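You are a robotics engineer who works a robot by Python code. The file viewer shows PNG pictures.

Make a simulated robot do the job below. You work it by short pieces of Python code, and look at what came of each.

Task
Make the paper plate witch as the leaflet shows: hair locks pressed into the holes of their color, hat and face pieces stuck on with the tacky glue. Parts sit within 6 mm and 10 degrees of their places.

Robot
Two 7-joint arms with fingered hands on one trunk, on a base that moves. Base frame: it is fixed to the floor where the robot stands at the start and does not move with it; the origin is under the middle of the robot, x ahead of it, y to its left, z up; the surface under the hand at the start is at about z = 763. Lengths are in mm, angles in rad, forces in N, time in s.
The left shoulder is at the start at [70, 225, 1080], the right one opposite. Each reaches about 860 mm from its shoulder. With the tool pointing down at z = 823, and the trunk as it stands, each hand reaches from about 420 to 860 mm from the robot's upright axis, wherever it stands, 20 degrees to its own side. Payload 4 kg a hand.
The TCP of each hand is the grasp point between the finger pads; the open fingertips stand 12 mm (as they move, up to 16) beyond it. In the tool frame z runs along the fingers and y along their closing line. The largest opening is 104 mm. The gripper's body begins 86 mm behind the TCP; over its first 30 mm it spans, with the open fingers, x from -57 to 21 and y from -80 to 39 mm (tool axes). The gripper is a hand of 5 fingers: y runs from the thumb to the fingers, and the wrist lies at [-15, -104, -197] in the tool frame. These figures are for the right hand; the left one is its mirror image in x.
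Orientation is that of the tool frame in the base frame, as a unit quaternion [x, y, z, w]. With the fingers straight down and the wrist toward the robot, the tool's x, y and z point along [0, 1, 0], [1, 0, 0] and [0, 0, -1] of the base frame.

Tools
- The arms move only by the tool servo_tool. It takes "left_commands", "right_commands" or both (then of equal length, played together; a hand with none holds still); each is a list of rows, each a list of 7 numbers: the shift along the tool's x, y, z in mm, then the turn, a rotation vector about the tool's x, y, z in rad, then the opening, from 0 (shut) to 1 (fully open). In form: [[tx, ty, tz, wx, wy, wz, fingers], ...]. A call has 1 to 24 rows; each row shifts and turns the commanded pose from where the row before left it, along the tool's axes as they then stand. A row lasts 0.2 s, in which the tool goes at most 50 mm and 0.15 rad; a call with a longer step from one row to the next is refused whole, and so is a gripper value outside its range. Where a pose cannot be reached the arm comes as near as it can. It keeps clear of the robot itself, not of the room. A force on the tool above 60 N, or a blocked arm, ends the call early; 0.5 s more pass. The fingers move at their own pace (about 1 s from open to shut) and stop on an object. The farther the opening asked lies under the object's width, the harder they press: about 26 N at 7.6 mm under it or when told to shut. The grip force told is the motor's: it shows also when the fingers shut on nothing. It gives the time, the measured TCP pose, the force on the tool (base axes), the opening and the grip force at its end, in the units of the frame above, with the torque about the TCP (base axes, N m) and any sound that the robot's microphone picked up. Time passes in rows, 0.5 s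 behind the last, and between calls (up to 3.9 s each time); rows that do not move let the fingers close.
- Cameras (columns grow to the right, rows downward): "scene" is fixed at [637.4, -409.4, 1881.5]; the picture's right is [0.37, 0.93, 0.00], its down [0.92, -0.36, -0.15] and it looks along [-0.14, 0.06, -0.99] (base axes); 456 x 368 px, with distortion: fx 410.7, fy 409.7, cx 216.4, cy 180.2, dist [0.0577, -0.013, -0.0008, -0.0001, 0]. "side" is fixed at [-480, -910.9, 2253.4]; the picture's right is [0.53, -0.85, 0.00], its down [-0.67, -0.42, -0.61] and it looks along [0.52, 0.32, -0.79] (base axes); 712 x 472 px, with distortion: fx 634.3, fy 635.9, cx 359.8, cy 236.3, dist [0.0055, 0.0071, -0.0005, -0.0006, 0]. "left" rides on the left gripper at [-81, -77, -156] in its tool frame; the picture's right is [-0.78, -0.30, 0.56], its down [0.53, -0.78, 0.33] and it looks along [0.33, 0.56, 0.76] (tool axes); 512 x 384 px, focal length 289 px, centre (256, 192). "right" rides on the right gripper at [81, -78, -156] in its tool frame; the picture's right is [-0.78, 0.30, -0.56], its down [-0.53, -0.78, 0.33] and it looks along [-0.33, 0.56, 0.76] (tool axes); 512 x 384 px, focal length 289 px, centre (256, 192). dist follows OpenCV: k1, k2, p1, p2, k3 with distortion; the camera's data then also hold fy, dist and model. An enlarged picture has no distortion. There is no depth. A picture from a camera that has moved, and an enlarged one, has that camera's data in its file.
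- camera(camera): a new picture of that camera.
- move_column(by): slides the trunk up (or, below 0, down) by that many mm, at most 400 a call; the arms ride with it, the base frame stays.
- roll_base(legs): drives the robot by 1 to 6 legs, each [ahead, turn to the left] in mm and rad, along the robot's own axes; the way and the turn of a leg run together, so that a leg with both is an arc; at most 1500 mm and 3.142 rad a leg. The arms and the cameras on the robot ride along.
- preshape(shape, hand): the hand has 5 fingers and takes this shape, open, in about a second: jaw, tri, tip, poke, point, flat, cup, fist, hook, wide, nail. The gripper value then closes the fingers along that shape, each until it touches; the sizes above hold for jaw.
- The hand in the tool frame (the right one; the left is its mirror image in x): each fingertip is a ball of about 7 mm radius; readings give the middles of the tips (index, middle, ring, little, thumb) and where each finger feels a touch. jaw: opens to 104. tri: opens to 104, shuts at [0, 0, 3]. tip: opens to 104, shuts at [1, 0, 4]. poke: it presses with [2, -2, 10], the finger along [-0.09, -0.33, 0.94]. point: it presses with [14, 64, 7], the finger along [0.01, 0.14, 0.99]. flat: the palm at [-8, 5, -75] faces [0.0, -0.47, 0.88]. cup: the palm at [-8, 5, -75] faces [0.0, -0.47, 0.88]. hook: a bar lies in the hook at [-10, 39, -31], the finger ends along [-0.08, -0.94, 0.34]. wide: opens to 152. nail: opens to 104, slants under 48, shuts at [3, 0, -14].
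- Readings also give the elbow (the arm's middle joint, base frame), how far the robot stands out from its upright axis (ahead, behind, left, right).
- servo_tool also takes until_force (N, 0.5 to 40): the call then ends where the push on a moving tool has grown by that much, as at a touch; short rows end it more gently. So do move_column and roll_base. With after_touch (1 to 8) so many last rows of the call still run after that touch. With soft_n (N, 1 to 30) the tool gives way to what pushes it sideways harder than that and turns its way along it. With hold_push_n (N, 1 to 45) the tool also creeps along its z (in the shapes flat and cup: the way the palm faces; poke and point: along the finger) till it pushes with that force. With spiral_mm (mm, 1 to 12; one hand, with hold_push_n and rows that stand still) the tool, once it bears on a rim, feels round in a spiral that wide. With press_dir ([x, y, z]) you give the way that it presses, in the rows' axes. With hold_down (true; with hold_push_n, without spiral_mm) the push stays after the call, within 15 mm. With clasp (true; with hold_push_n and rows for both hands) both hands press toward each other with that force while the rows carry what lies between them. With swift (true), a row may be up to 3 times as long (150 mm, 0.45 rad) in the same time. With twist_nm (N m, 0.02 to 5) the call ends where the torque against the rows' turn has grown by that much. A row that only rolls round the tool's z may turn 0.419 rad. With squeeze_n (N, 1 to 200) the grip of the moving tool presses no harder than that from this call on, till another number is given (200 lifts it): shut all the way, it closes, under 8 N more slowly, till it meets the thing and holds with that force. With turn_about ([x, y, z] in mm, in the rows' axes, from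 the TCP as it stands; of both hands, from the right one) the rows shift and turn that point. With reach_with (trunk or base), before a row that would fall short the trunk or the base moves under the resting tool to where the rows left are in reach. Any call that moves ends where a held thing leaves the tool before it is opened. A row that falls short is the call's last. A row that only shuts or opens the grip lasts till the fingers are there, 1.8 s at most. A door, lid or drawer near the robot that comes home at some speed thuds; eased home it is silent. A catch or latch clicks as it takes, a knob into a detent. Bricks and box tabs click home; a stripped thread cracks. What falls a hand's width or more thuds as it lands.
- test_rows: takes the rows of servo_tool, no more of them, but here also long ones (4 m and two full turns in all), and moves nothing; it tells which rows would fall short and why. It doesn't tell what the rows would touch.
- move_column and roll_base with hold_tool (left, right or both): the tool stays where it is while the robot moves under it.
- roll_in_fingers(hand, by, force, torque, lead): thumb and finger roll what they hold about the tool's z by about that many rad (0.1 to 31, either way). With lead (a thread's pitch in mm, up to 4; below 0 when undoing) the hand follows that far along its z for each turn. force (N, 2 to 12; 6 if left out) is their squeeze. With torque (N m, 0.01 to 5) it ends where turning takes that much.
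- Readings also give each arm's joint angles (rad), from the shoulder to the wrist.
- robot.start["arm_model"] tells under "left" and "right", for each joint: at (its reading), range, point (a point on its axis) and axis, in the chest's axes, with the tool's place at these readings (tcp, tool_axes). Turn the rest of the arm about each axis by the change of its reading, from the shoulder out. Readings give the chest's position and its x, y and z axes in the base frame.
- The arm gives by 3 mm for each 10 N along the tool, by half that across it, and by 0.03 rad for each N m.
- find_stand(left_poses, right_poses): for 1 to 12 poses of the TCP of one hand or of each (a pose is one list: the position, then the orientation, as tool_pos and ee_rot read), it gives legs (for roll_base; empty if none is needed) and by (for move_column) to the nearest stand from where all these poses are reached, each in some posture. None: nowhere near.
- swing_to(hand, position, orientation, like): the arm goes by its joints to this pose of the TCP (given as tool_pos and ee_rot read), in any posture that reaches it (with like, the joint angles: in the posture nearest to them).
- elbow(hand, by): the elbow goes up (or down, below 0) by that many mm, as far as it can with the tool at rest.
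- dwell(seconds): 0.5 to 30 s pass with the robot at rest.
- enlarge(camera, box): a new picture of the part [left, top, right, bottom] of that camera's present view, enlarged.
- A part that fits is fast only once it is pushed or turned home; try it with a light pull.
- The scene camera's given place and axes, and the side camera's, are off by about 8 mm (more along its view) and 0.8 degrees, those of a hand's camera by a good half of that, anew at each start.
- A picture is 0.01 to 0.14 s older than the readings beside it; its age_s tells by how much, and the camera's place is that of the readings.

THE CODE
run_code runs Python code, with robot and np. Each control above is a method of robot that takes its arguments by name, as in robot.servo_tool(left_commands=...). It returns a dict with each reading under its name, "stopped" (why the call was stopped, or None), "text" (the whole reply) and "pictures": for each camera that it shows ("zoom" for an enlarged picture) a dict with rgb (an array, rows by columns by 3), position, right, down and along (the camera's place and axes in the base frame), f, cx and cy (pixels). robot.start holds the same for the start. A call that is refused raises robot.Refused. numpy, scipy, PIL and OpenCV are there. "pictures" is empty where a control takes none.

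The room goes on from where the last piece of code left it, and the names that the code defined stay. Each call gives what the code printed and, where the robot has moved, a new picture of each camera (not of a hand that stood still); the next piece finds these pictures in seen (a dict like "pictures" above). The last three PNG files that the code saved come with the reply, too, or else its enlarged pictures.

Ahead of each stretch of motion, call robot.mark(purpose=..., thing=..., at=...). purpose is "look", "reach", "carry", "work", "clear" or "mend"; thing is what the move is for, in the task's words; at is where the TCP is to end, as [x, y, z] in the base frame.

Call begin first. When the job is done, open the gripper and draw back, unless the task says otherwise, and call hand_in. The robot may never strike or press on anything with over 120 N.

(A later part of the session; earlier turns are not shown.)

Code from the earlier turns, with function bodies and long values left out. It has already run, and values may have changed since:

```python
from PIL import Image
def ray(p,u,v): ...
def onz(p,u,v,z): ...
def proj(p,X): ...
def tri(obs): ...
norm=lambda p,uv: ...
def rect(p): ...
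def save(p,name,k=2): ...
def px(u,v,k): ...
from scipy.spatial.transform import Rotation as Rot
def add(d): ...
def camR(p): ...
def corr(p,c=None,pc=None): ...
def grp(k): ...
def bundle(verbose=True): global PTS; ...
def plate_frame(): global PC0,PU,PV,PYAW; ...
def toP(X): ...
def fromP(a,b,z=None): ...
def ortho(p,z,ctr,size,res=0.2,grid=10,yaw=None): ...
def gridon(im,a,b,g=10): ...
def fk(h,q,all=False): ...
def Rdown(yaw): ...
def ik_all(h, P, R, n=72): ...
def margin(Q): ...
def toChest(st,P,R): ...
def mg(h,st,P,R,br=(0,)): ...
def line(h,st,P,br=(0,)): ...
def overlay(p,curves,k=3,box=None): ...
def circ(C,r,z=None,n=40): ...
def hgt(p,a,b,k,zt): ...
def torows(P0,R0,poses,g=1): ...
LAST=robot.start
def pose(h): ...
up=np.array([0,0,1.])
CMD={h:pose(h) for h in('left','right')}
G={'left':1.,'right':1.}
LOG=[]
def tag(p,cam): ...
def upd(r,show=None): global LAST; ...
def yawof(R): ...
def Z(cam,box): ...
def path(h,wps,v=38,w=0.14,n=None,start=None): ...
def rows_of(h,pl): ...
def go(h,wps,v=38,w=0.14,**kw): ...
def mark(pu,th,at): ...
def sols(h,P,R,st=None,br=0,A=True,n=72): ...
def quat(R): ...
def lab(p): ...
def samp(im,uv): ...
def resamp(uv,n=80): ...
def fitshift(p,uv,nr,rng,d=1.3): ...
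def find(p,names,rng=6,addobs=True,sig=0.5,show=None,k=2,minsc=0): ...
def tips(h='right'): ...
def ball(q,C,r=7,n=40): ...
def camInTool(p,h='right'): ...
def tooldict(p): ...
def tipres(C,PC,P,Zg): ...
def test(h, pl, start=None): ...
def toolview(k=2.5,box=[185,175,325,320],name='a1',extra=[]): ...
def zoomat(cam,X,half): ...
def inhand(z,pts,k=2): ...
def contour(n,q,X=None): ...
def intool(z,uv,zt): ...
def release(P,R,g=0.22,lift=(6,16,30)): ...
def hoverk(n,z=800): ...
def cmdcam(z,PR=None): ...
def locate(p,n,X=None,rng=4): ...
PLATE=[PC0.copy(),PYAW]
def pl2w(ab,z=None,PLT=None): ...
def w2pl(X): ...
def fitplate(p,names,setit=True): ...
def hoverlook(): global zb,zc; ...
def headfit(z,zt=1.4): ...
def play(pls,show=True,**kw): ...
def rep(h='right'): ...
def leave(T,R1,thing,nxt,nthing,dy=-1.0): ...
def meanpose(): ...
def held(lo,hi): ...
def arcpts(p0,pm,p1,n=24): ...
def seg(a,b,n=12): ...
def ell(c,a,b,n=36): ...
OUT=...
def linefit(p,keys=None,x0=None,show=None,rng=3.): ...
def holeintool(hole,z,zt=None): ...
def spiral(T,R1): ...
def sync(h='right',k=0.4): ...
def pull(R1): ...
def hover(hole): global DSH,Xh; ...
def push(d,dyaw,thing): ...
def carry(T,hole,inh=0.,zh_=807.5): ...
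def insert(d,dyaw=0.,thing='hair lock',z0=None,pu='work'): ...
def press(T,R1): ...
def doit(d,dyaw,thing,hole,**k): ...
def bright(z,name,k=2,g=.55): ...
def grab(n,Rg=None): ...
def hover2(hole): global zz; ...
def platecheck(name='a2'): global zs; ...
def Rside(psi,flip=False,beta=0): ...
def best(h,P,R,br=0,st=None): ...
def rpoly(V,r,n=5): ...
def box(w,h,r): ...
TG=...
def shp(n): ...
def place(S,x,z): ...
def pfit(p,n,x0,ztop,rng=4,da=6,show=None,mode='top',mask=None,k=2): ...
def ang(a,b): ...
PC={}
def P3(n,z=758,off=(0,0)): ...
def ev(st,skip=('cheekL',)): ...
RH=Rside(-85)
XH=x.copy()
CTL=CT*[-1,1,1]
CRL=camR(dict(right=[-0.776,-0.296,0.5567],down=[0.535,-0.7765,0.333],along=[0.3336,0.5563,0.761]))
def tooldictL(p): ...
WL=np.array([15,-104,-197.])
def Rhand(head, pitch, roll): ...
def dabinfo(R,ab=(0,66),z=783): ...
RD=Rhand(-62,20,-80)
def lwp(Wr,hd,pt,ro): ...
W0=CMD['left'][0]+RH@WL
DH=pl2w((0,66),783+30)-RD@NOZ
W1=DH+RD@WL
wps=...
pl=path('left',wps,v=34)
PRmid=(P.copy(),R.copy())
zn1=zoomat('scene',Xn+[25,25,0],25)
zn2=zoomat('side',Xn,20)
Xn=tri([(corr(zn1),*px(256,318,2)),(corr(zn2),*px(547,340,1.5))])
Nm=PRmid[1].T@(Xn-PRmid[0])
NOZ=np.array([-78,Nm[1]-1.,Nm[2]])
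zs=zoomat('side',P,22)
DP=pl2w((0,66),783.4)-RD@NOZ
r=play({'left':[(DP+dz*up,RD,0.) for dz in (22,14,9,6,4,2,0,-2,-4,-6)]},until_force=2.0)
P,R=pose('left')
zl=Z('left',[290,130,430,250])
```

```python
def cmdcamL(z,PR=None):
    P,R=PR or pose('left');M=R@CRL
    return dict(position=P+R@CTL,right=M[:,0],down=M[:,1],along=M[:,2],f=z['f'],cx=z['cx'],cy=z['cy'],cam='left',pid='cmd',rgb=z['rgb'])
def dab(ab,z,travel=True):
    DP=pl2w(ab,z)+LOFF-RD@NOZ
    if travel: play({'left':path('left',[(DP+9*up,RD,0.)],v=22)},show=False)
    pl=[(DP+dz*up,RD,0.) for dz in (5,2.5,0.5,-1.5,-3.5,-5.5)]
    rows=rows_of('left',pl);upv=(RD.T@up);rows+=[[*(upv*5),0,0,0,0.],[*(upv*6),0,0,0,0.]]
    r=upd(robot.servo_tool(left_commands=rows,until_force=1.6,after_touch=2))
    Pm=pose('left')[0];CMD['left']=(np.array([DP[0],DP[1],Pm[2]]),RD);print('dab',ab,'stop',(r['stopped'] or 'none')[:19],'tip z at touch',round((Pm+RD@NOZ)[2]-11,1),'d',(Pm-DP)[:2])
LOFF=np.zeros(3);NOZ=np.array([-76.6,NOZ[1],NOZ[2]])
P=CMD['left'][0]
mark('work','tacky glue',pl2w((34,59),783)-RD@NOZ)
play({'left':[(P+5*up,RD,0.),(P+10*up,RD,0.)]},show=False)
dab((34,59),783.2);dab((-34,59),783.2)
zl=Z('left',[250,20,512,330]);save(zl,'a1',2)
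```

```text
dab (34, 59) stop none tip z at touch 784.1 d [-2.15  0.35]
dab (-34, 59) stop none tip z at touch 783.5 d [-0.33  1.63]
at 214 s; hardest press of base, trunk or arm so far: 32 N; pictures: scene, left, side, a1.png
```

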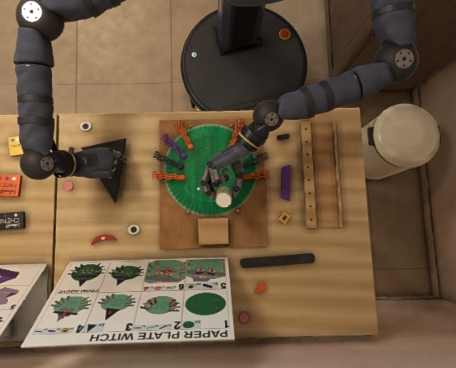

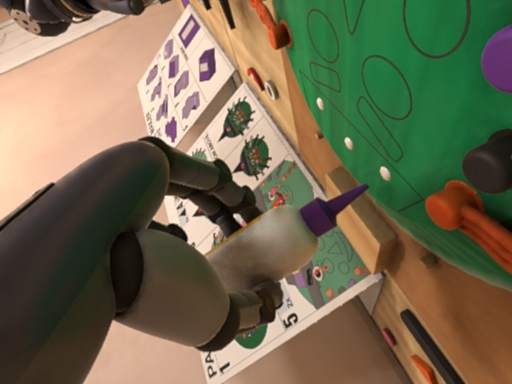

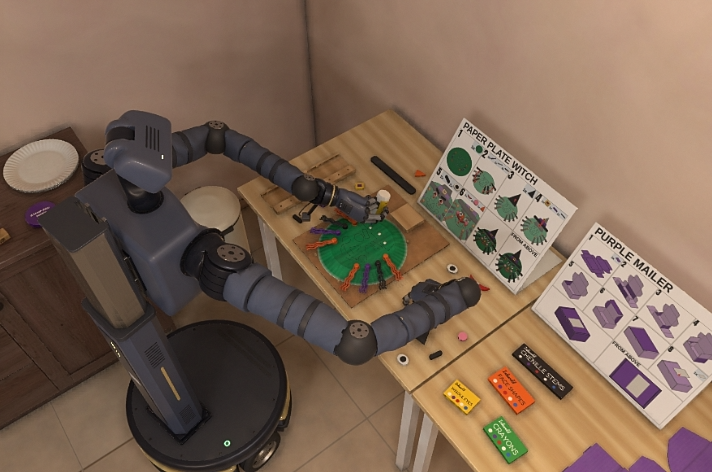

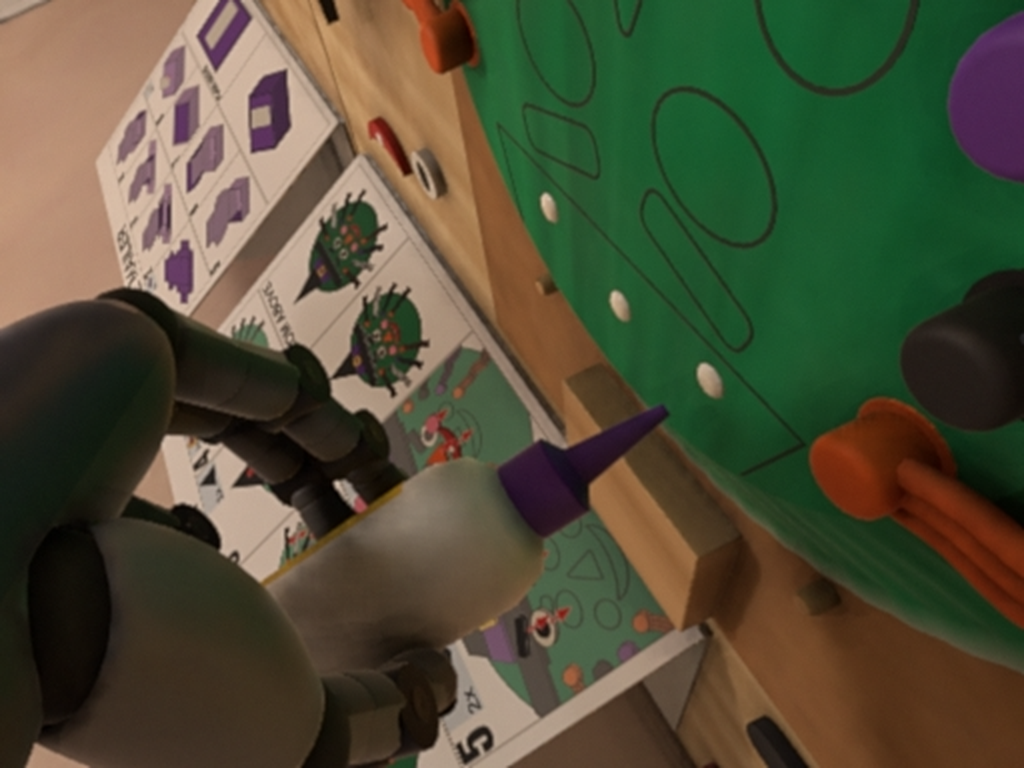

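```python
def relpose(x,P,R):  # piece pose (x,y,phi) -> offset in tool frame, angle
    return R.T@(np.array([x[0],x[1],P[2]])-P),x[2]-yawof(R)
def tcpfor(rel,x):
    R=Rdown(x[2]-rel[1]);return (np.array([x[0],x[1],0])-R@(rel[0]*[1,1,0]))*[1,1,0],R
def target(n,PL=None,bias=(0,0),dang=0):
    PL=PL or PLATE;X=pl2w(np.array(TG[n][0])+bias,None,PL);return np.array([X[0],X[1],PL[1]+TG[n][1]+dang])
sync(k=.4);P,R=CMD['right']
zw=Z('right',[90,100,400,384]);xh,s=pfit(cmdcam(zw),'hat',XH,P[2]-3.3,mode='sil',da=3);REL=relpose(xh,P,R);print(REL,s)
HOFF=np.array([-1.5,-2.3,0])
Tt,Rt=tcpfor(REL,target('hat',bias=(0,1))+HOFF)
pr=path('right',[(P+[8,10,38],Rdown(79),.66,18),((P+Tt)/2*[1,1,0]+832*up,Rdown(74),.66),(Tt+822*up,Rt,.66),(Tt+803*up,Rt,.66,9)],v=30);pr+=pr[-1:]
PLn=CMD['left'][0];RP1=Rhand(-52,20,-76);PARK1=np.array([520,-110,930.])
pl=path('left',[(PLn+[0,25,35],RD,0.,25),(PARK1,RP1,0.)],v=42)
print(test('right',pr),test('left',pl),len(pr),len(pl))
mark('carry','hat',Tt+792*up)
r=play({'left':pl,'right':pr});print(r['left_elbow'],r['left_joint angles']);sync(k=.3)
def placelook(n,ztool,x0,keys=None,box=[60,20,440,384],mode='sil',da=3):
    global zw
    zw=Z('right',box);P,R=meanpose();cw=cmdcam(zw,(P,R))
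    xp=linefit(cw,keys,x0=[*(PLATE[0]+HOFF)[:2],PLATE[1]]);PL=(np.array([xp[0],xp[1],783.]),xp[2])
    xh,s=pfit(cw,n,x0,P[2]-ztool,mode=mode,da=da,rng=3)
    ab=np.concatenate([OUT[k] for k in OUT]);Image.fromarray(overlay(cw,[(place(resamp(shp(n),70)[0],xh,P[2]-ztool),(0,255,255)),(place(ab,xp,783.2),(255,255,0))],2.5)).save('a0.png')
    print('piece score',round(s,1),'plate offset',xp-[*PLATE[0][:2],PLATE[1]]);return xh,PL
xh,PL=placelook('hat',3.3,target('hat')+HOFF);print('to go',target('hat',PL,(0,1))-xh)
```

```text
(array([60.02, -0.39, -0.1 ]), np.float64(-90.52307841251829)) 5.670820713043213
every row is in reach every row is in reach 16 8
t=217.1 stop=None left P=[ 519.  -110.2  932. ] yaw=-103.0 d=[-1.  -0.2  2. ] F=[0.3, 1.1, -1.8] op=33.2 gf=11.9 {'left_touch': [[-8.8, 17.9, 3.2], [8.0, 17.0, 3.9], None, None, [0.2, -20.1, 2.0]], 'right_touch': [[2.4, 41.0, 3.6], None, None, None, [2.0, -40.2, 5.4]]}
t=217.1 stop=None right P=[ 552.8 -372.   801.8] yaw=68.7 d=[-2.55  3.04 -1.2 ] F=[0.9, -0.4, 0.3] op=77.9 gf=6.9 {'left_touch': [[-8.8, 17.9, 3.2], [8.0, 17.0, 3.9], None, None, [0.2, -20.1, 2.0]], 'right_touch': [[2.4, 41.0, 3.6], None, None, None, [2.0, -40.2, 5.4]]}
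[414.9, 335.1, 1022.4] [1.363, 0.604, -1.532, 2.227, 0.293, -0.935, -0.091]
linefit [ 455.81 -336.01  -22.55] score 37.0
piece score 4.2 plate offset [-1.29 -3.12 -0.28]
to go [ 2.43 -3.12 -0.83]
at 217 s; hardest press of base, trunk or arm so far: 32 N; pictures: scene, right, left, side, a0.png
```

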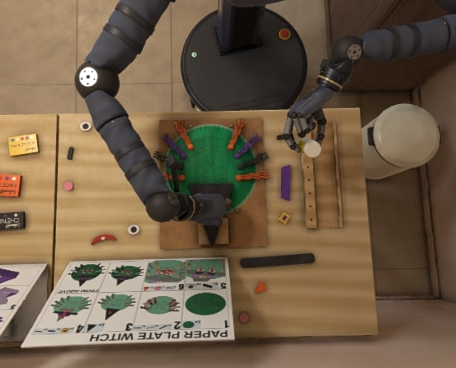

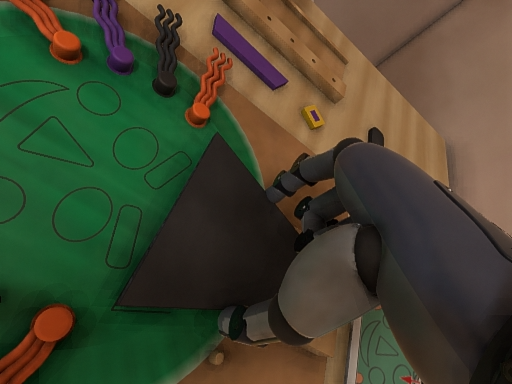

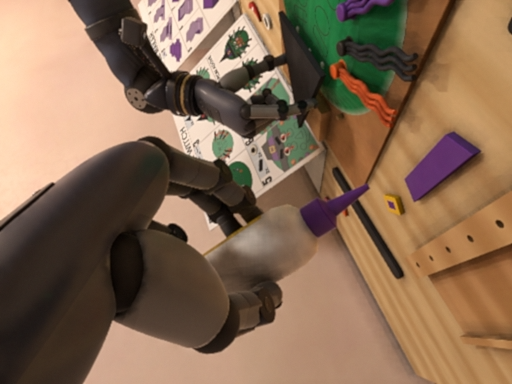

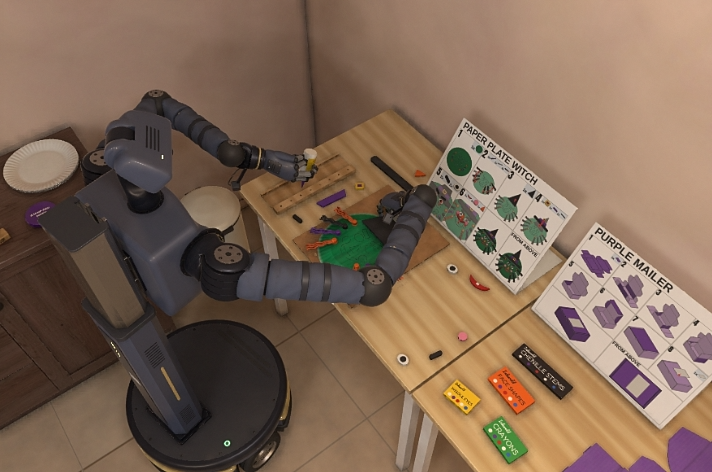

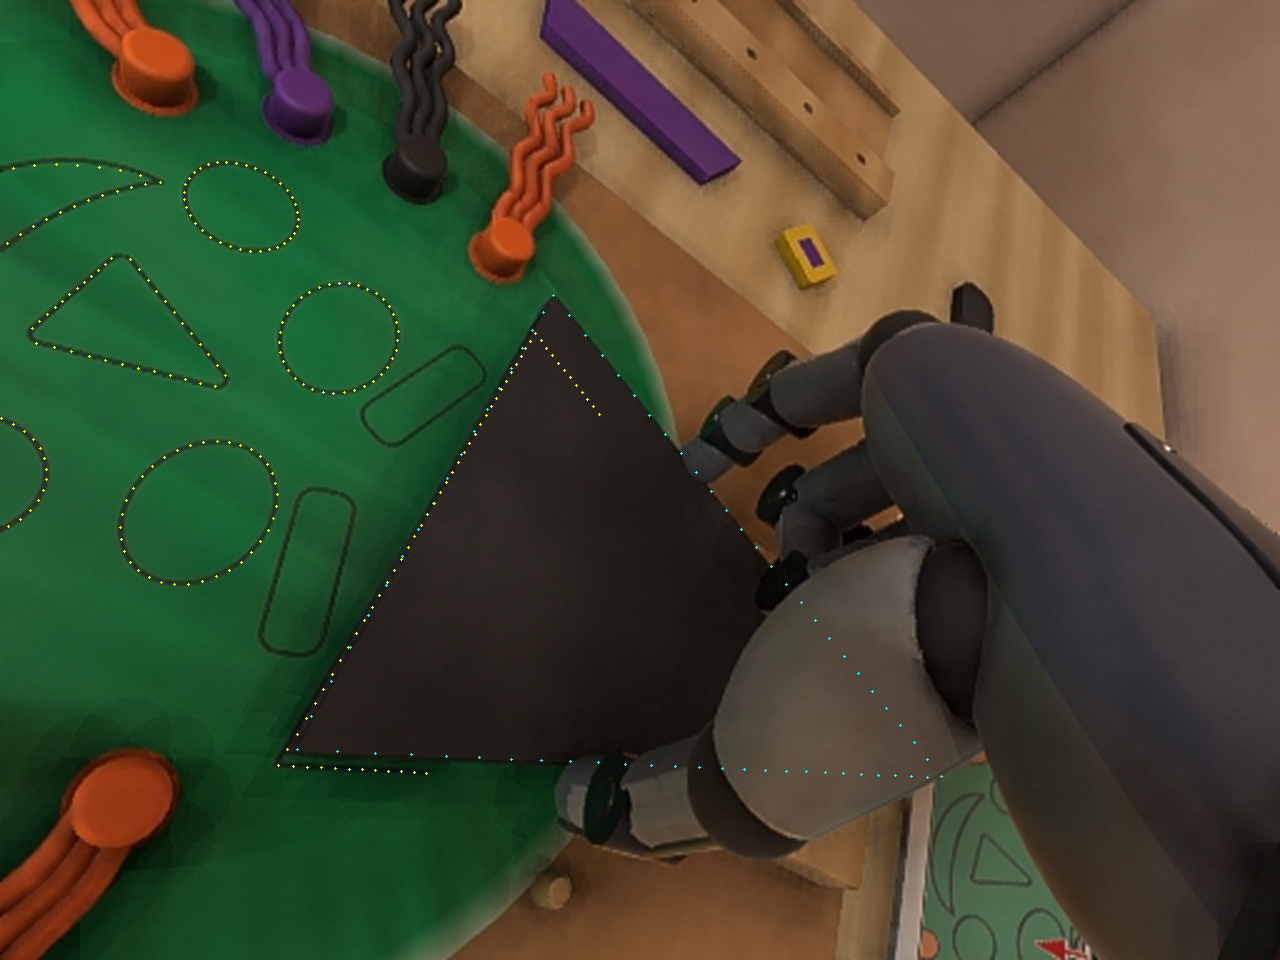

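```python
def correct(xh,xt):
    P,R=meanpose();rel=relpose(xh,P,R);T,R1=tcpfor(rel,xt);return (T+(CMD['right'][0]-P))*[1,1,0],R1
Tt,Rt=correct(xh,target('hat',PL,(0,0.8)))
r=play({'right':[(Tt+z*up,Rt,.66) for z in (801.5,799,796.5,794.5,793,791.5,790,788.5,787)]},until_force=2.5)
zw=Z('right',[60,20,440,384]);save(zw,'a1',2)
```

```text
t=219.1 stop=stopped in row 7 (ri right P=[ 556.  -377.9  791.7] yaw=67.6 d=[-0.51  0.09  0.  ] F=[-0.9, 0.4, 1.4] op=77.9 gf=7.0 {'left_touch': [[-8.5, 17.9, 3.9], [7.8, 16.5, 2.8], None, None, [-0.2, -19.7, 2.8]], 'right_touch': [[2.0, 40.8, 3.6], None, None, None, [1.9, -40.1, 3.6]]}
at 219 s; hardest press of base, trunk or arm so far: 32 N; pictures: scene, right, side, a1.png
```

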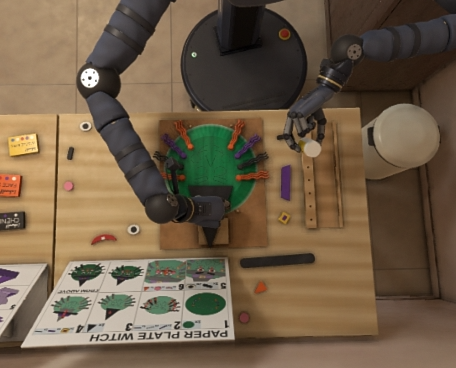

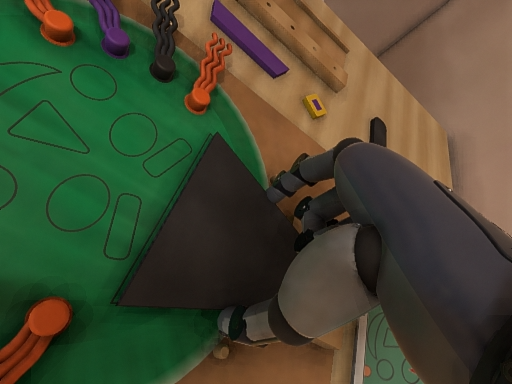

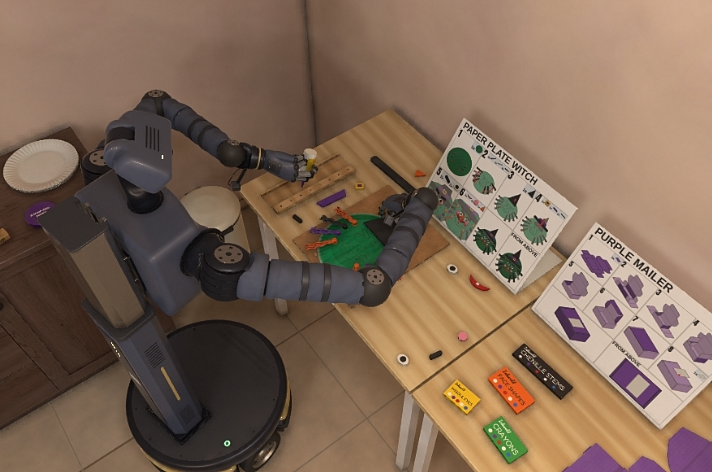

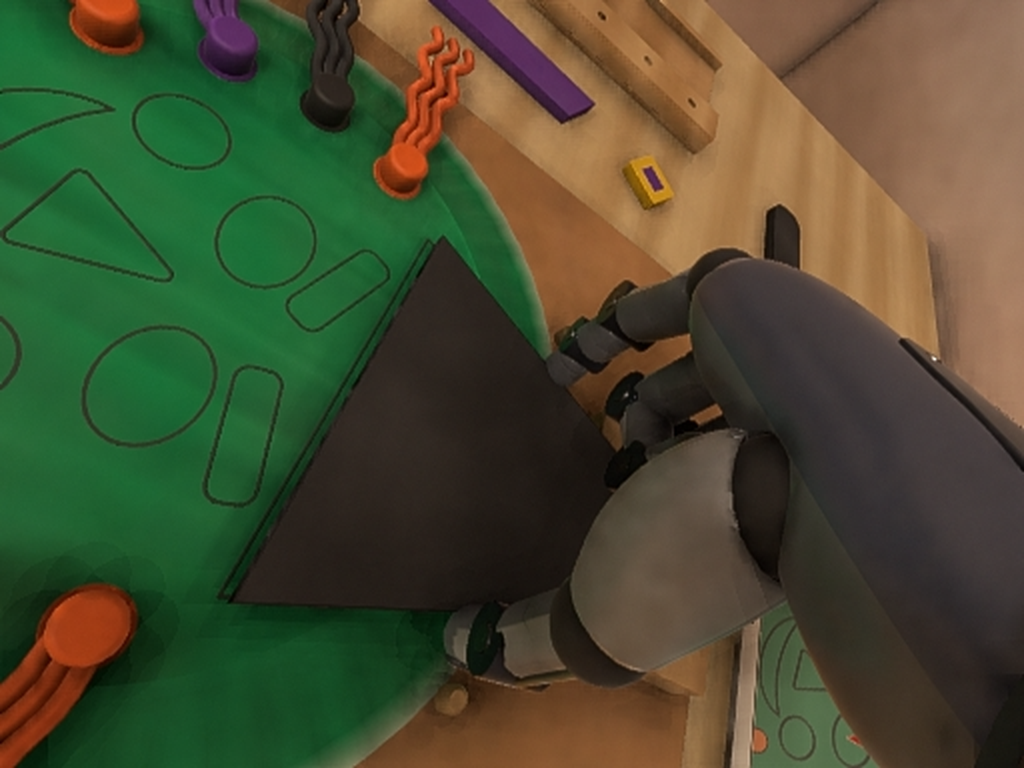

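```python
P=CMD['right'][0].copy();RPK=Rdown(30);PARKR=np.array([470,-560,870.])
mark('clear','hat',PARKR)
pl=[(P,Rt,.66),(P,Rt,.93),(P+5*up,Rt,.93),(P+16*up,Rt,.93)]
pl+=path('right',[(P+[-5,-15,48],Rdown(64),.93),(PARKR,RPK,.9)],v=40,start=(P+16*up,Rt))
G['right']=.93
pl=[(a,b,max(c,.9) if i>0 else c) for i,(a,b,c) in enumerate(pl)]
print(test('right',pl));r=play({'right':pl});T_HAT=LAST['time']
upd(robot.preshape(shape='nail',hand='right'));G['right']=1.;rep();print(LAST['right_fingertips'],LAST['right_joint angles'])
def check(names,name='a1',size=(300,330),ctr=(0,45),res=0.3):
    global zs
    zs=zoomat('scene',PC0+PV*45,68);keys=[k for k in OUT if k not in COVER];x=linefit(zs,keys) if keys else None
    if x is not None: PLATE[:]=[np.array([x[0],x[1],783.4]),x[2]]
    for n in names:
        t=target(n);xh,s=pfit(zs,n,t,ZT[n],mode='sil' if n!='mouth' else 'top',rng=5,da=0 if 'cheek' in n else 3 if n in('hat','brim','band') else 9);DONE[n]=np.r_[w2pl(xh),xh[2]-PLATE[1]]
        print(n,'off',w2pl(xh)-TG[n][0],'angle',round(xh[2]-t[2],1),'score',round(s,1))
    im,a,b=ortho(zs,789,ctr,size,res);Image.fromarray(gridon(im,a,b,20)).save(name+'.png')
DONE={};COVER={'hat'};ZT={n:789.3 for n in TG};ZT.update(brim=795.3,band=795.3,buckle=801.3)
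check(['hat'])
```

```text
every row is in reach
t=222.5 stop=None right P=[ 470.7 -560.4  872.7] yaw=29.8 d=[ 0.7 -0.4  2.7] F=[0.1, -0.1, 1.2] op=93.9 gf=0.1 {'left_touch': [[-8.7, 17.4, 2.9], [8.1, 16.7, 2.8], None, None, [0.1, -19.8, 3.4]]}
t=223.4 stop=None right P=[ 471.2 -560.1  872.8] yaw=30.0 d=[ 1.2 -0.1  2.8] F=[0.4, 0.4, -0.4] op=100.0 gf=0.0 {'left_touch': [[-8.9, 18.1, 3.0], [8.3, 16.8, 3.0], None, None, [0.1, -20.3, 3.2]]}
[[0.0, 53.4, 3.5], [-7.5, -4.0, -48.0], [-24.9, -7.3, -55.1], [-36.2, -9.3, -60.9], [0.0, -58.8, 1.7]] [1.262, 1.342, -1.201, 1.377, 1.911, -1.121, -0.752]
linefit [ 456.65 -332.45  -22.32] score 27.1
hat off [1.16 1.54] angle -0.1 score 6.2
at 223 s; hardest press of base, trunk or arm so far: 32 N; pictures: scene, right, side, a1.png
```

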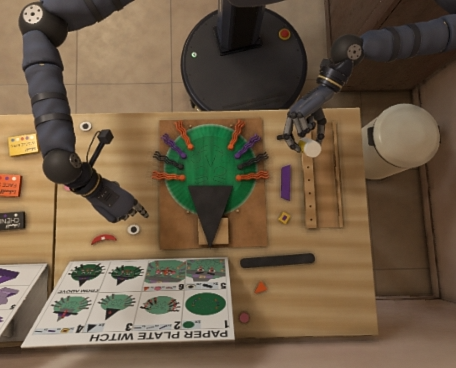

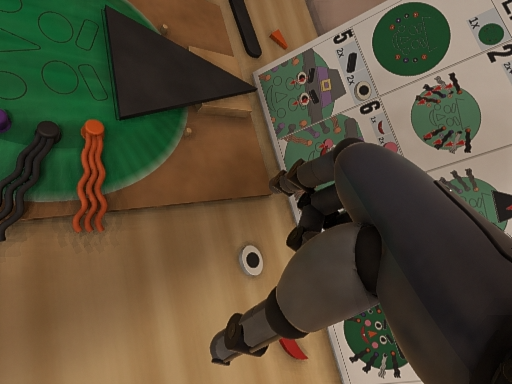

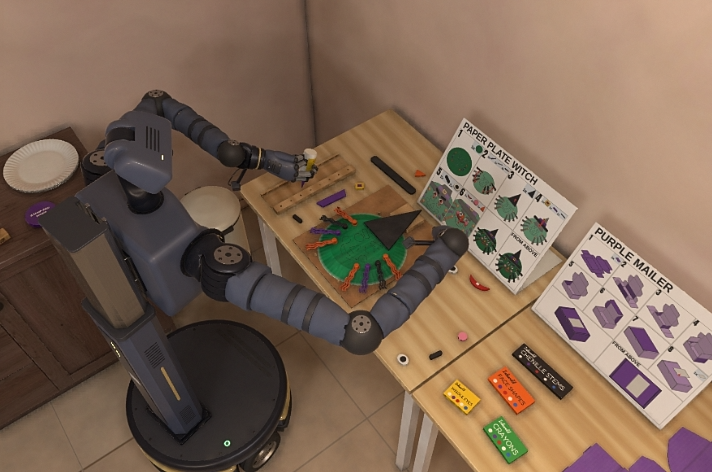

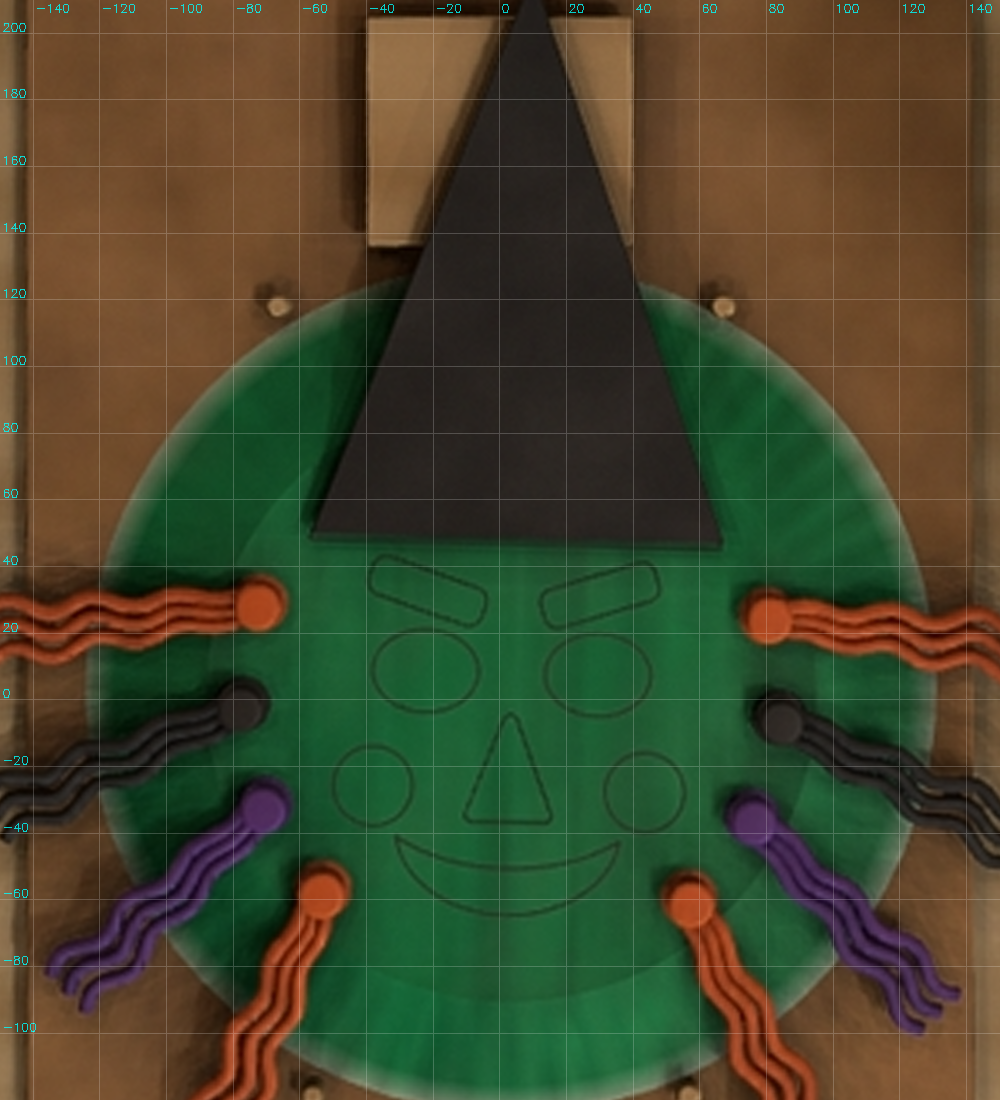

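```python
lg=LOG[int(zl['pid'][4:])-1];PRl=(np.array(lg['left_tool_pos']),Rot.from_quat(lg['left_ee_rot']).as_matrix())
cl=cmdcamL(zl,PRl);q=corr(cl)
pts={'c1':((500,125),(-0,0))}
A=np.array([onz(q,*px(u,v,2),783.4)[:2] for u,v in((500,124),(803,443))]);B=np.array([pl2w((62,46.4))[:2],pl2w((-62,46.4))[:2]]);print(A-B)
for (u,v),ab in(((549,208),(34,59)),((620,306),(0,66)),((710,381),(-34,59))):
    X=onz(q,*px(u,v,2),784.2)[:2];w=(ab[0]+62)/124;X=X-(A-B)[0]*w-(A-B)[1]*(1-w);print(ab,w2pl(X))
```

```text
[[ 0.64 -2.12]
 [ 0.48 -0.95]]
(34, 59) [33.24 56.84]
(0, 66) [-2.5  63.76]
(-34, 59) [-37.37  55.24]
at 223 s; hardest press of base, trunk or arm so far: 32 N; pictures: none, as the robot has not moved
```

```python
LOFF=np.array([1.2,-2.0,0]);sync('left',.5)
def lgo(ab,z,via=None):
    DP=pl2w(ab,z)+LOFF-RD@NOZ
    wps=(via or [])+[(DP+[0,25,38],RD,0.),(DP+10*up,RD,0.,14)]
    pl=path('left',wps,v=40);t=test('left',pl);assert t.startswith('every row'),t
    return pl
def dab(ab,z,travel=True):
    DP=pl2w(ab,z)+LOFF-RD@NOZ
    if travel: play({'left':path('left',[(DP+9*up,RD,0.)],v=24)},show=False)
    pl=[(DP+dz*up,RD,0.) for dz in (4.5,1.5,-1,-3.5,-6)]
    rows=rows_of('left',pl);upv=(RD.T@up);rows+=[[*(upv*5),0,0,0,0.],[*(upv*6),0,0,0,0.]]
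    r=upd(robot.servo_tool(left_commands=rows,until_force=1.6,after_touch=2))
    Pm=pose('left')[0];CMD['left']=(np.array([DP[0],DP[1],Pm[2]]),RD);print('dab',ab,'tip z at touch',round((Pm+RD@NOZ)[2]-11,1),'d',(Pm-DP)[:2],r['stopped'],r['left_elbow'],r['left_opening'])
    sync('left',.3)
mark('work','tacky glue',pl2w((22,90),789.3)-RD@NOZ)
play({'left':lgo((22,90),789.3)});sync('left',.4)
dab((22,90),789.3,False);dab((35,60),789.3);dab((-22,90),789.3);dab((-35,60),789.3)
zl=Z('left',[250,20,512,330]);save(zl,'a1',1.5)
```

```text
t=226.4 stop=None left P=[ 552.  -403.   870.2] yaw=-114.2 d=[-2.   -0.58 -1.59] F=[-0.4, -0.1, -0.9] op=32.9 gf=11.9 {'left_touch': [[-9.0, 18.0, 3.4], [8.2, 17.1, 2.9], None, None, [-1.1, -20.0, 2.7]]}
dab (22, 90) tip z at touch 791.6 d [ 0.1  -0.68] None [402.2, 68.6, 1002.0] 32.9
dab (35, 60) tip z at touch 791.5 d [-0.41 -0.75] None [403.1, 68.3, 988.9] 33.4
dab (-22, 90) tip z at touch 790.4 d [0.59 1.91] None [422.3, 107.2, 999.4] 33.0
dab (-35, 60) tip z at touch 791.0 d [-0.9   1.69] None [425.2, 134.4, 986.3] 33.0
at 237 s; hardest press of base, trunk or arm so far: 32 N; pictures: scene, left, side, a1.png
```

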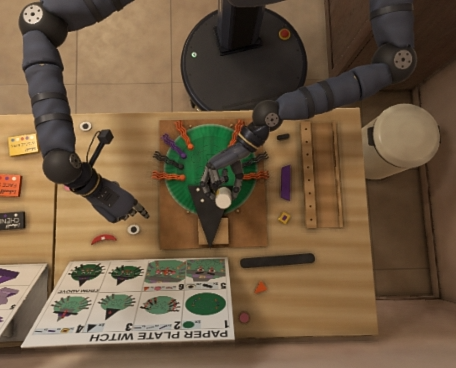

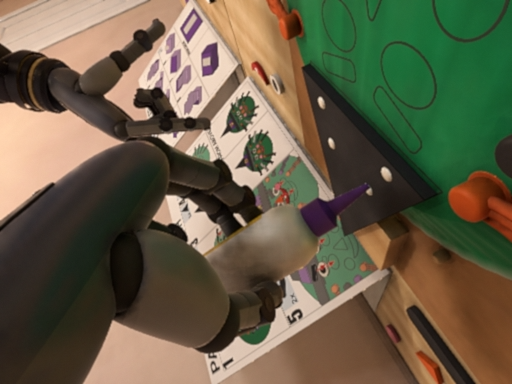

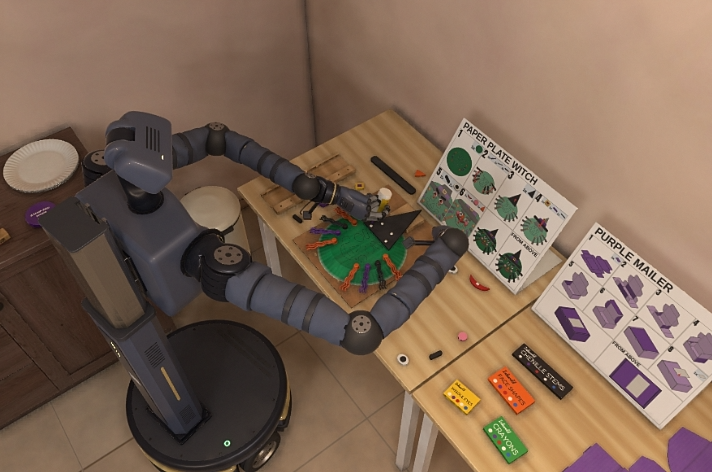

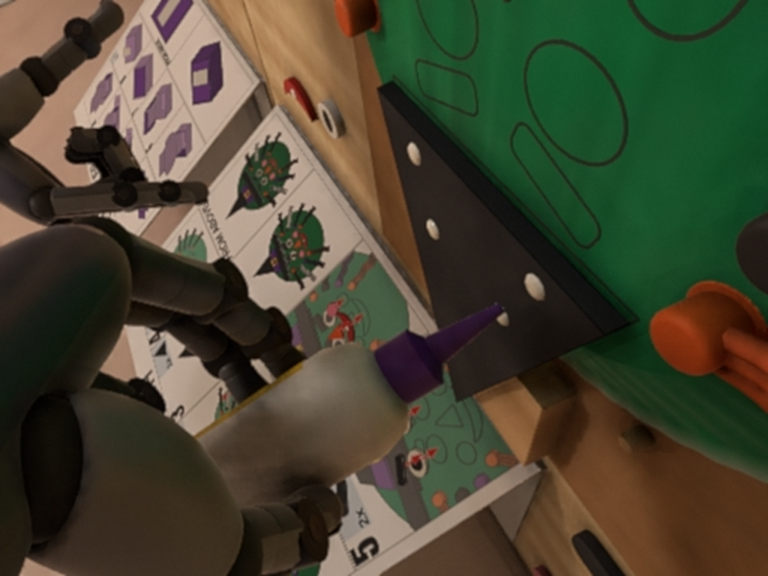

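```python
RP2=Rhand(-38,20,-72);PARK2=np.array([570,60,950.])
def lpark(far=True):
    P=CMD['left'][0];return path('left',[(P+[0,25,35],RD,0.,25),(PARK1,RP1,0.)]+([(PARK2,RP2,0.)] if far else []),v=44)
sync(k=.5)
Rb=Rdown(PC['brim'][2]);Tb=P3('brim',0)+[0,-1,0]
pr=path('right',[([560,-400,885],Rdown(5),.6),(Tb+[-25,-5,835],Rb,.35),(Tb+785*up,Rb,.35,20)],v=34);pr+=pr[-1:]
pr=[(CMD['right'][0],CMD['right'][1],.9)]*2+pr
pl=lpark();print(test('right',pr),test('left',pl),len(pr),len(pl))
mark('reach','hat brim',Tb+757*up)
r=play({'left':pl,'right':pr});print(r['left_elbow'],r['left_joint angles'],r['right_fingertips']);sync(k=.4)
zc=toolview(2,box=[190,160,350,320],name='a0')
check([])
```

```text
every row is in reach every row is in reach 18 11
t=241.4 stop=None left P=[569.4  57.4 947.1] yaw=-87.3 d=[-0.6 -2.6 -2.9] F=[0.2, 0.0, -1.4] op=33.0 gf=12.3 {'left_touch': [[-9.1, 17.7, 3.9], [8.2, 17.9, 3.0], None, None, [-0.2, -20.1, 2.3]]}
t=241.4 stop=None right P=[ 754.4 -259.9  786.9] yaw=-17.6 d=[-0.57  1.37  1.9 ] F=[-0.3, 0.1, 0.3] op=36.8 gf=0.0 {'left_touch': [[-9.1, 17.7, 3.9], [8.2, 17.9, 3.0], None, None, [-0.2, -20.1, 2.3]]}
[329.9, 456.9, 1033.0] [1.293, 1.068, -1.384, 2.34, 0.394, -0.845, -0.098] [[2.2, 24.2, -14.0], [-8.0, -3.7, -47.0], [-25.2, -6.4, -55.7], [-37.0, -7.6, -61.6], [1.3, -25.9, -15.5]]
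linefit [ 456.53 -332.3   -22.27] score 12.6
at 241 s; hardest press of base, trunk or arm so far: 32 N; pictures: scene, right, left, side, a0.png, a1.png
```

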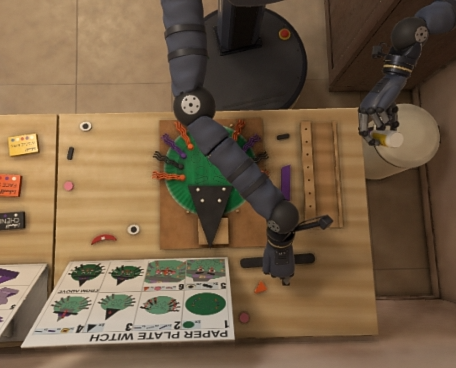

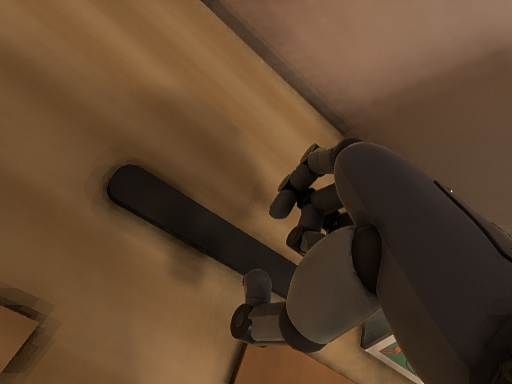

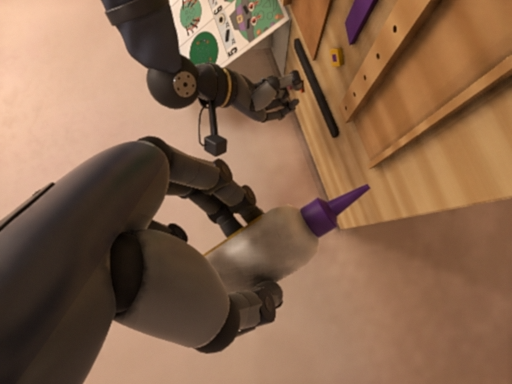

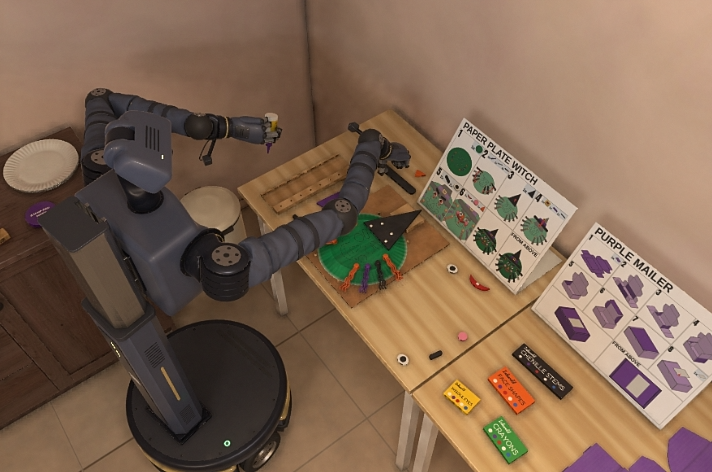

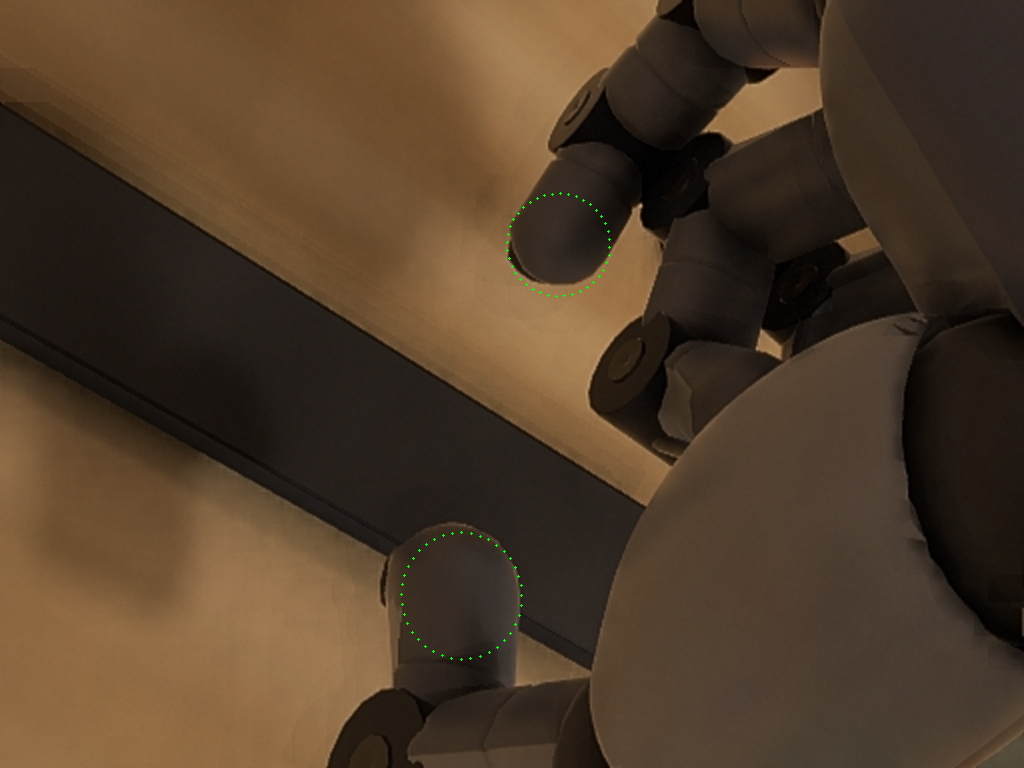

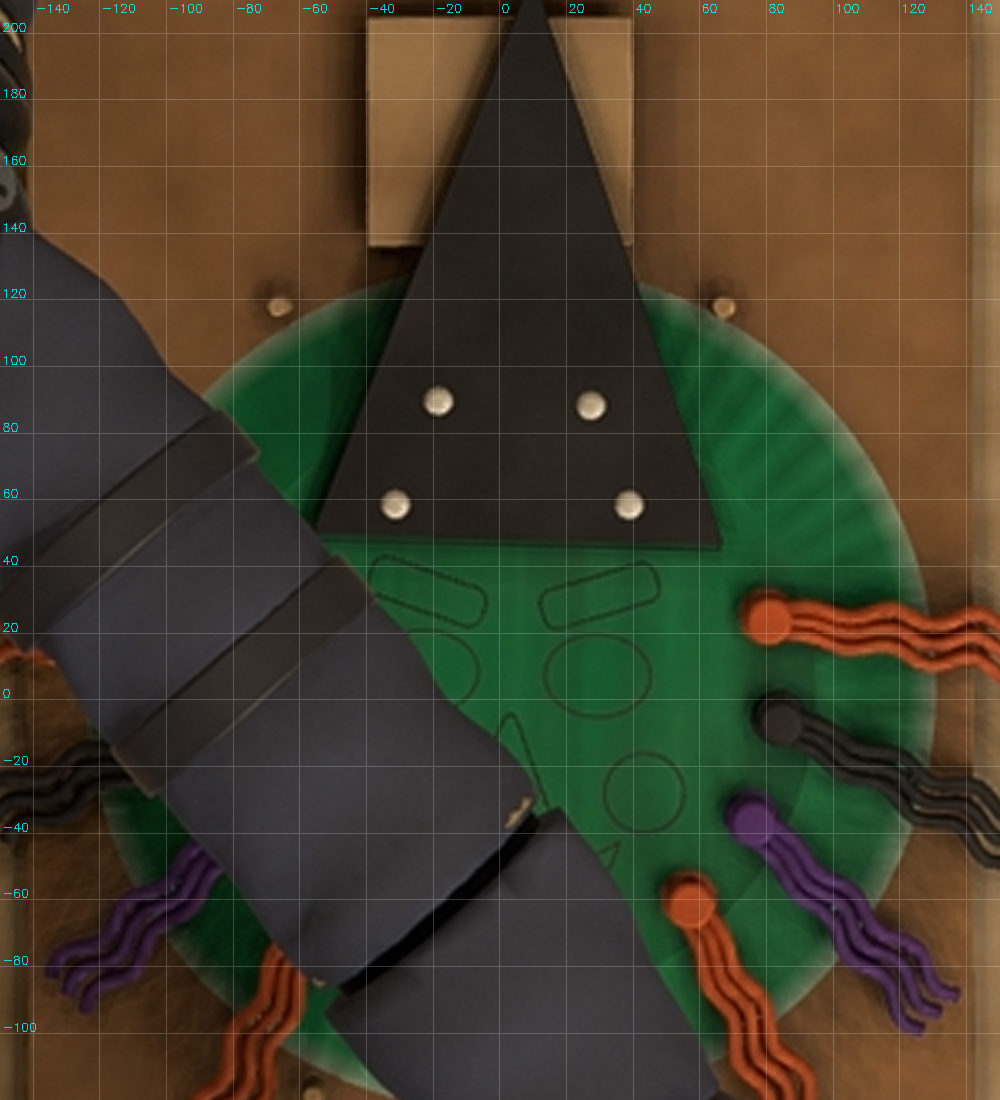

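```python
import inspect
pr=robot.camera(camera='right')['pictures']['right'];save(pr,'a0',2)
ps=robot.camera(camera='scene')['pictures']['scene'];save(ps,'a1',2.5)
zs=zoomat('scene',PC0+PV*45,68);save(zs,'a2',2)
```

```text
at 241 s; hardest press of base, trunk or arm so far: 32 N; pictures: a0.png, a1.png, a2.png
```

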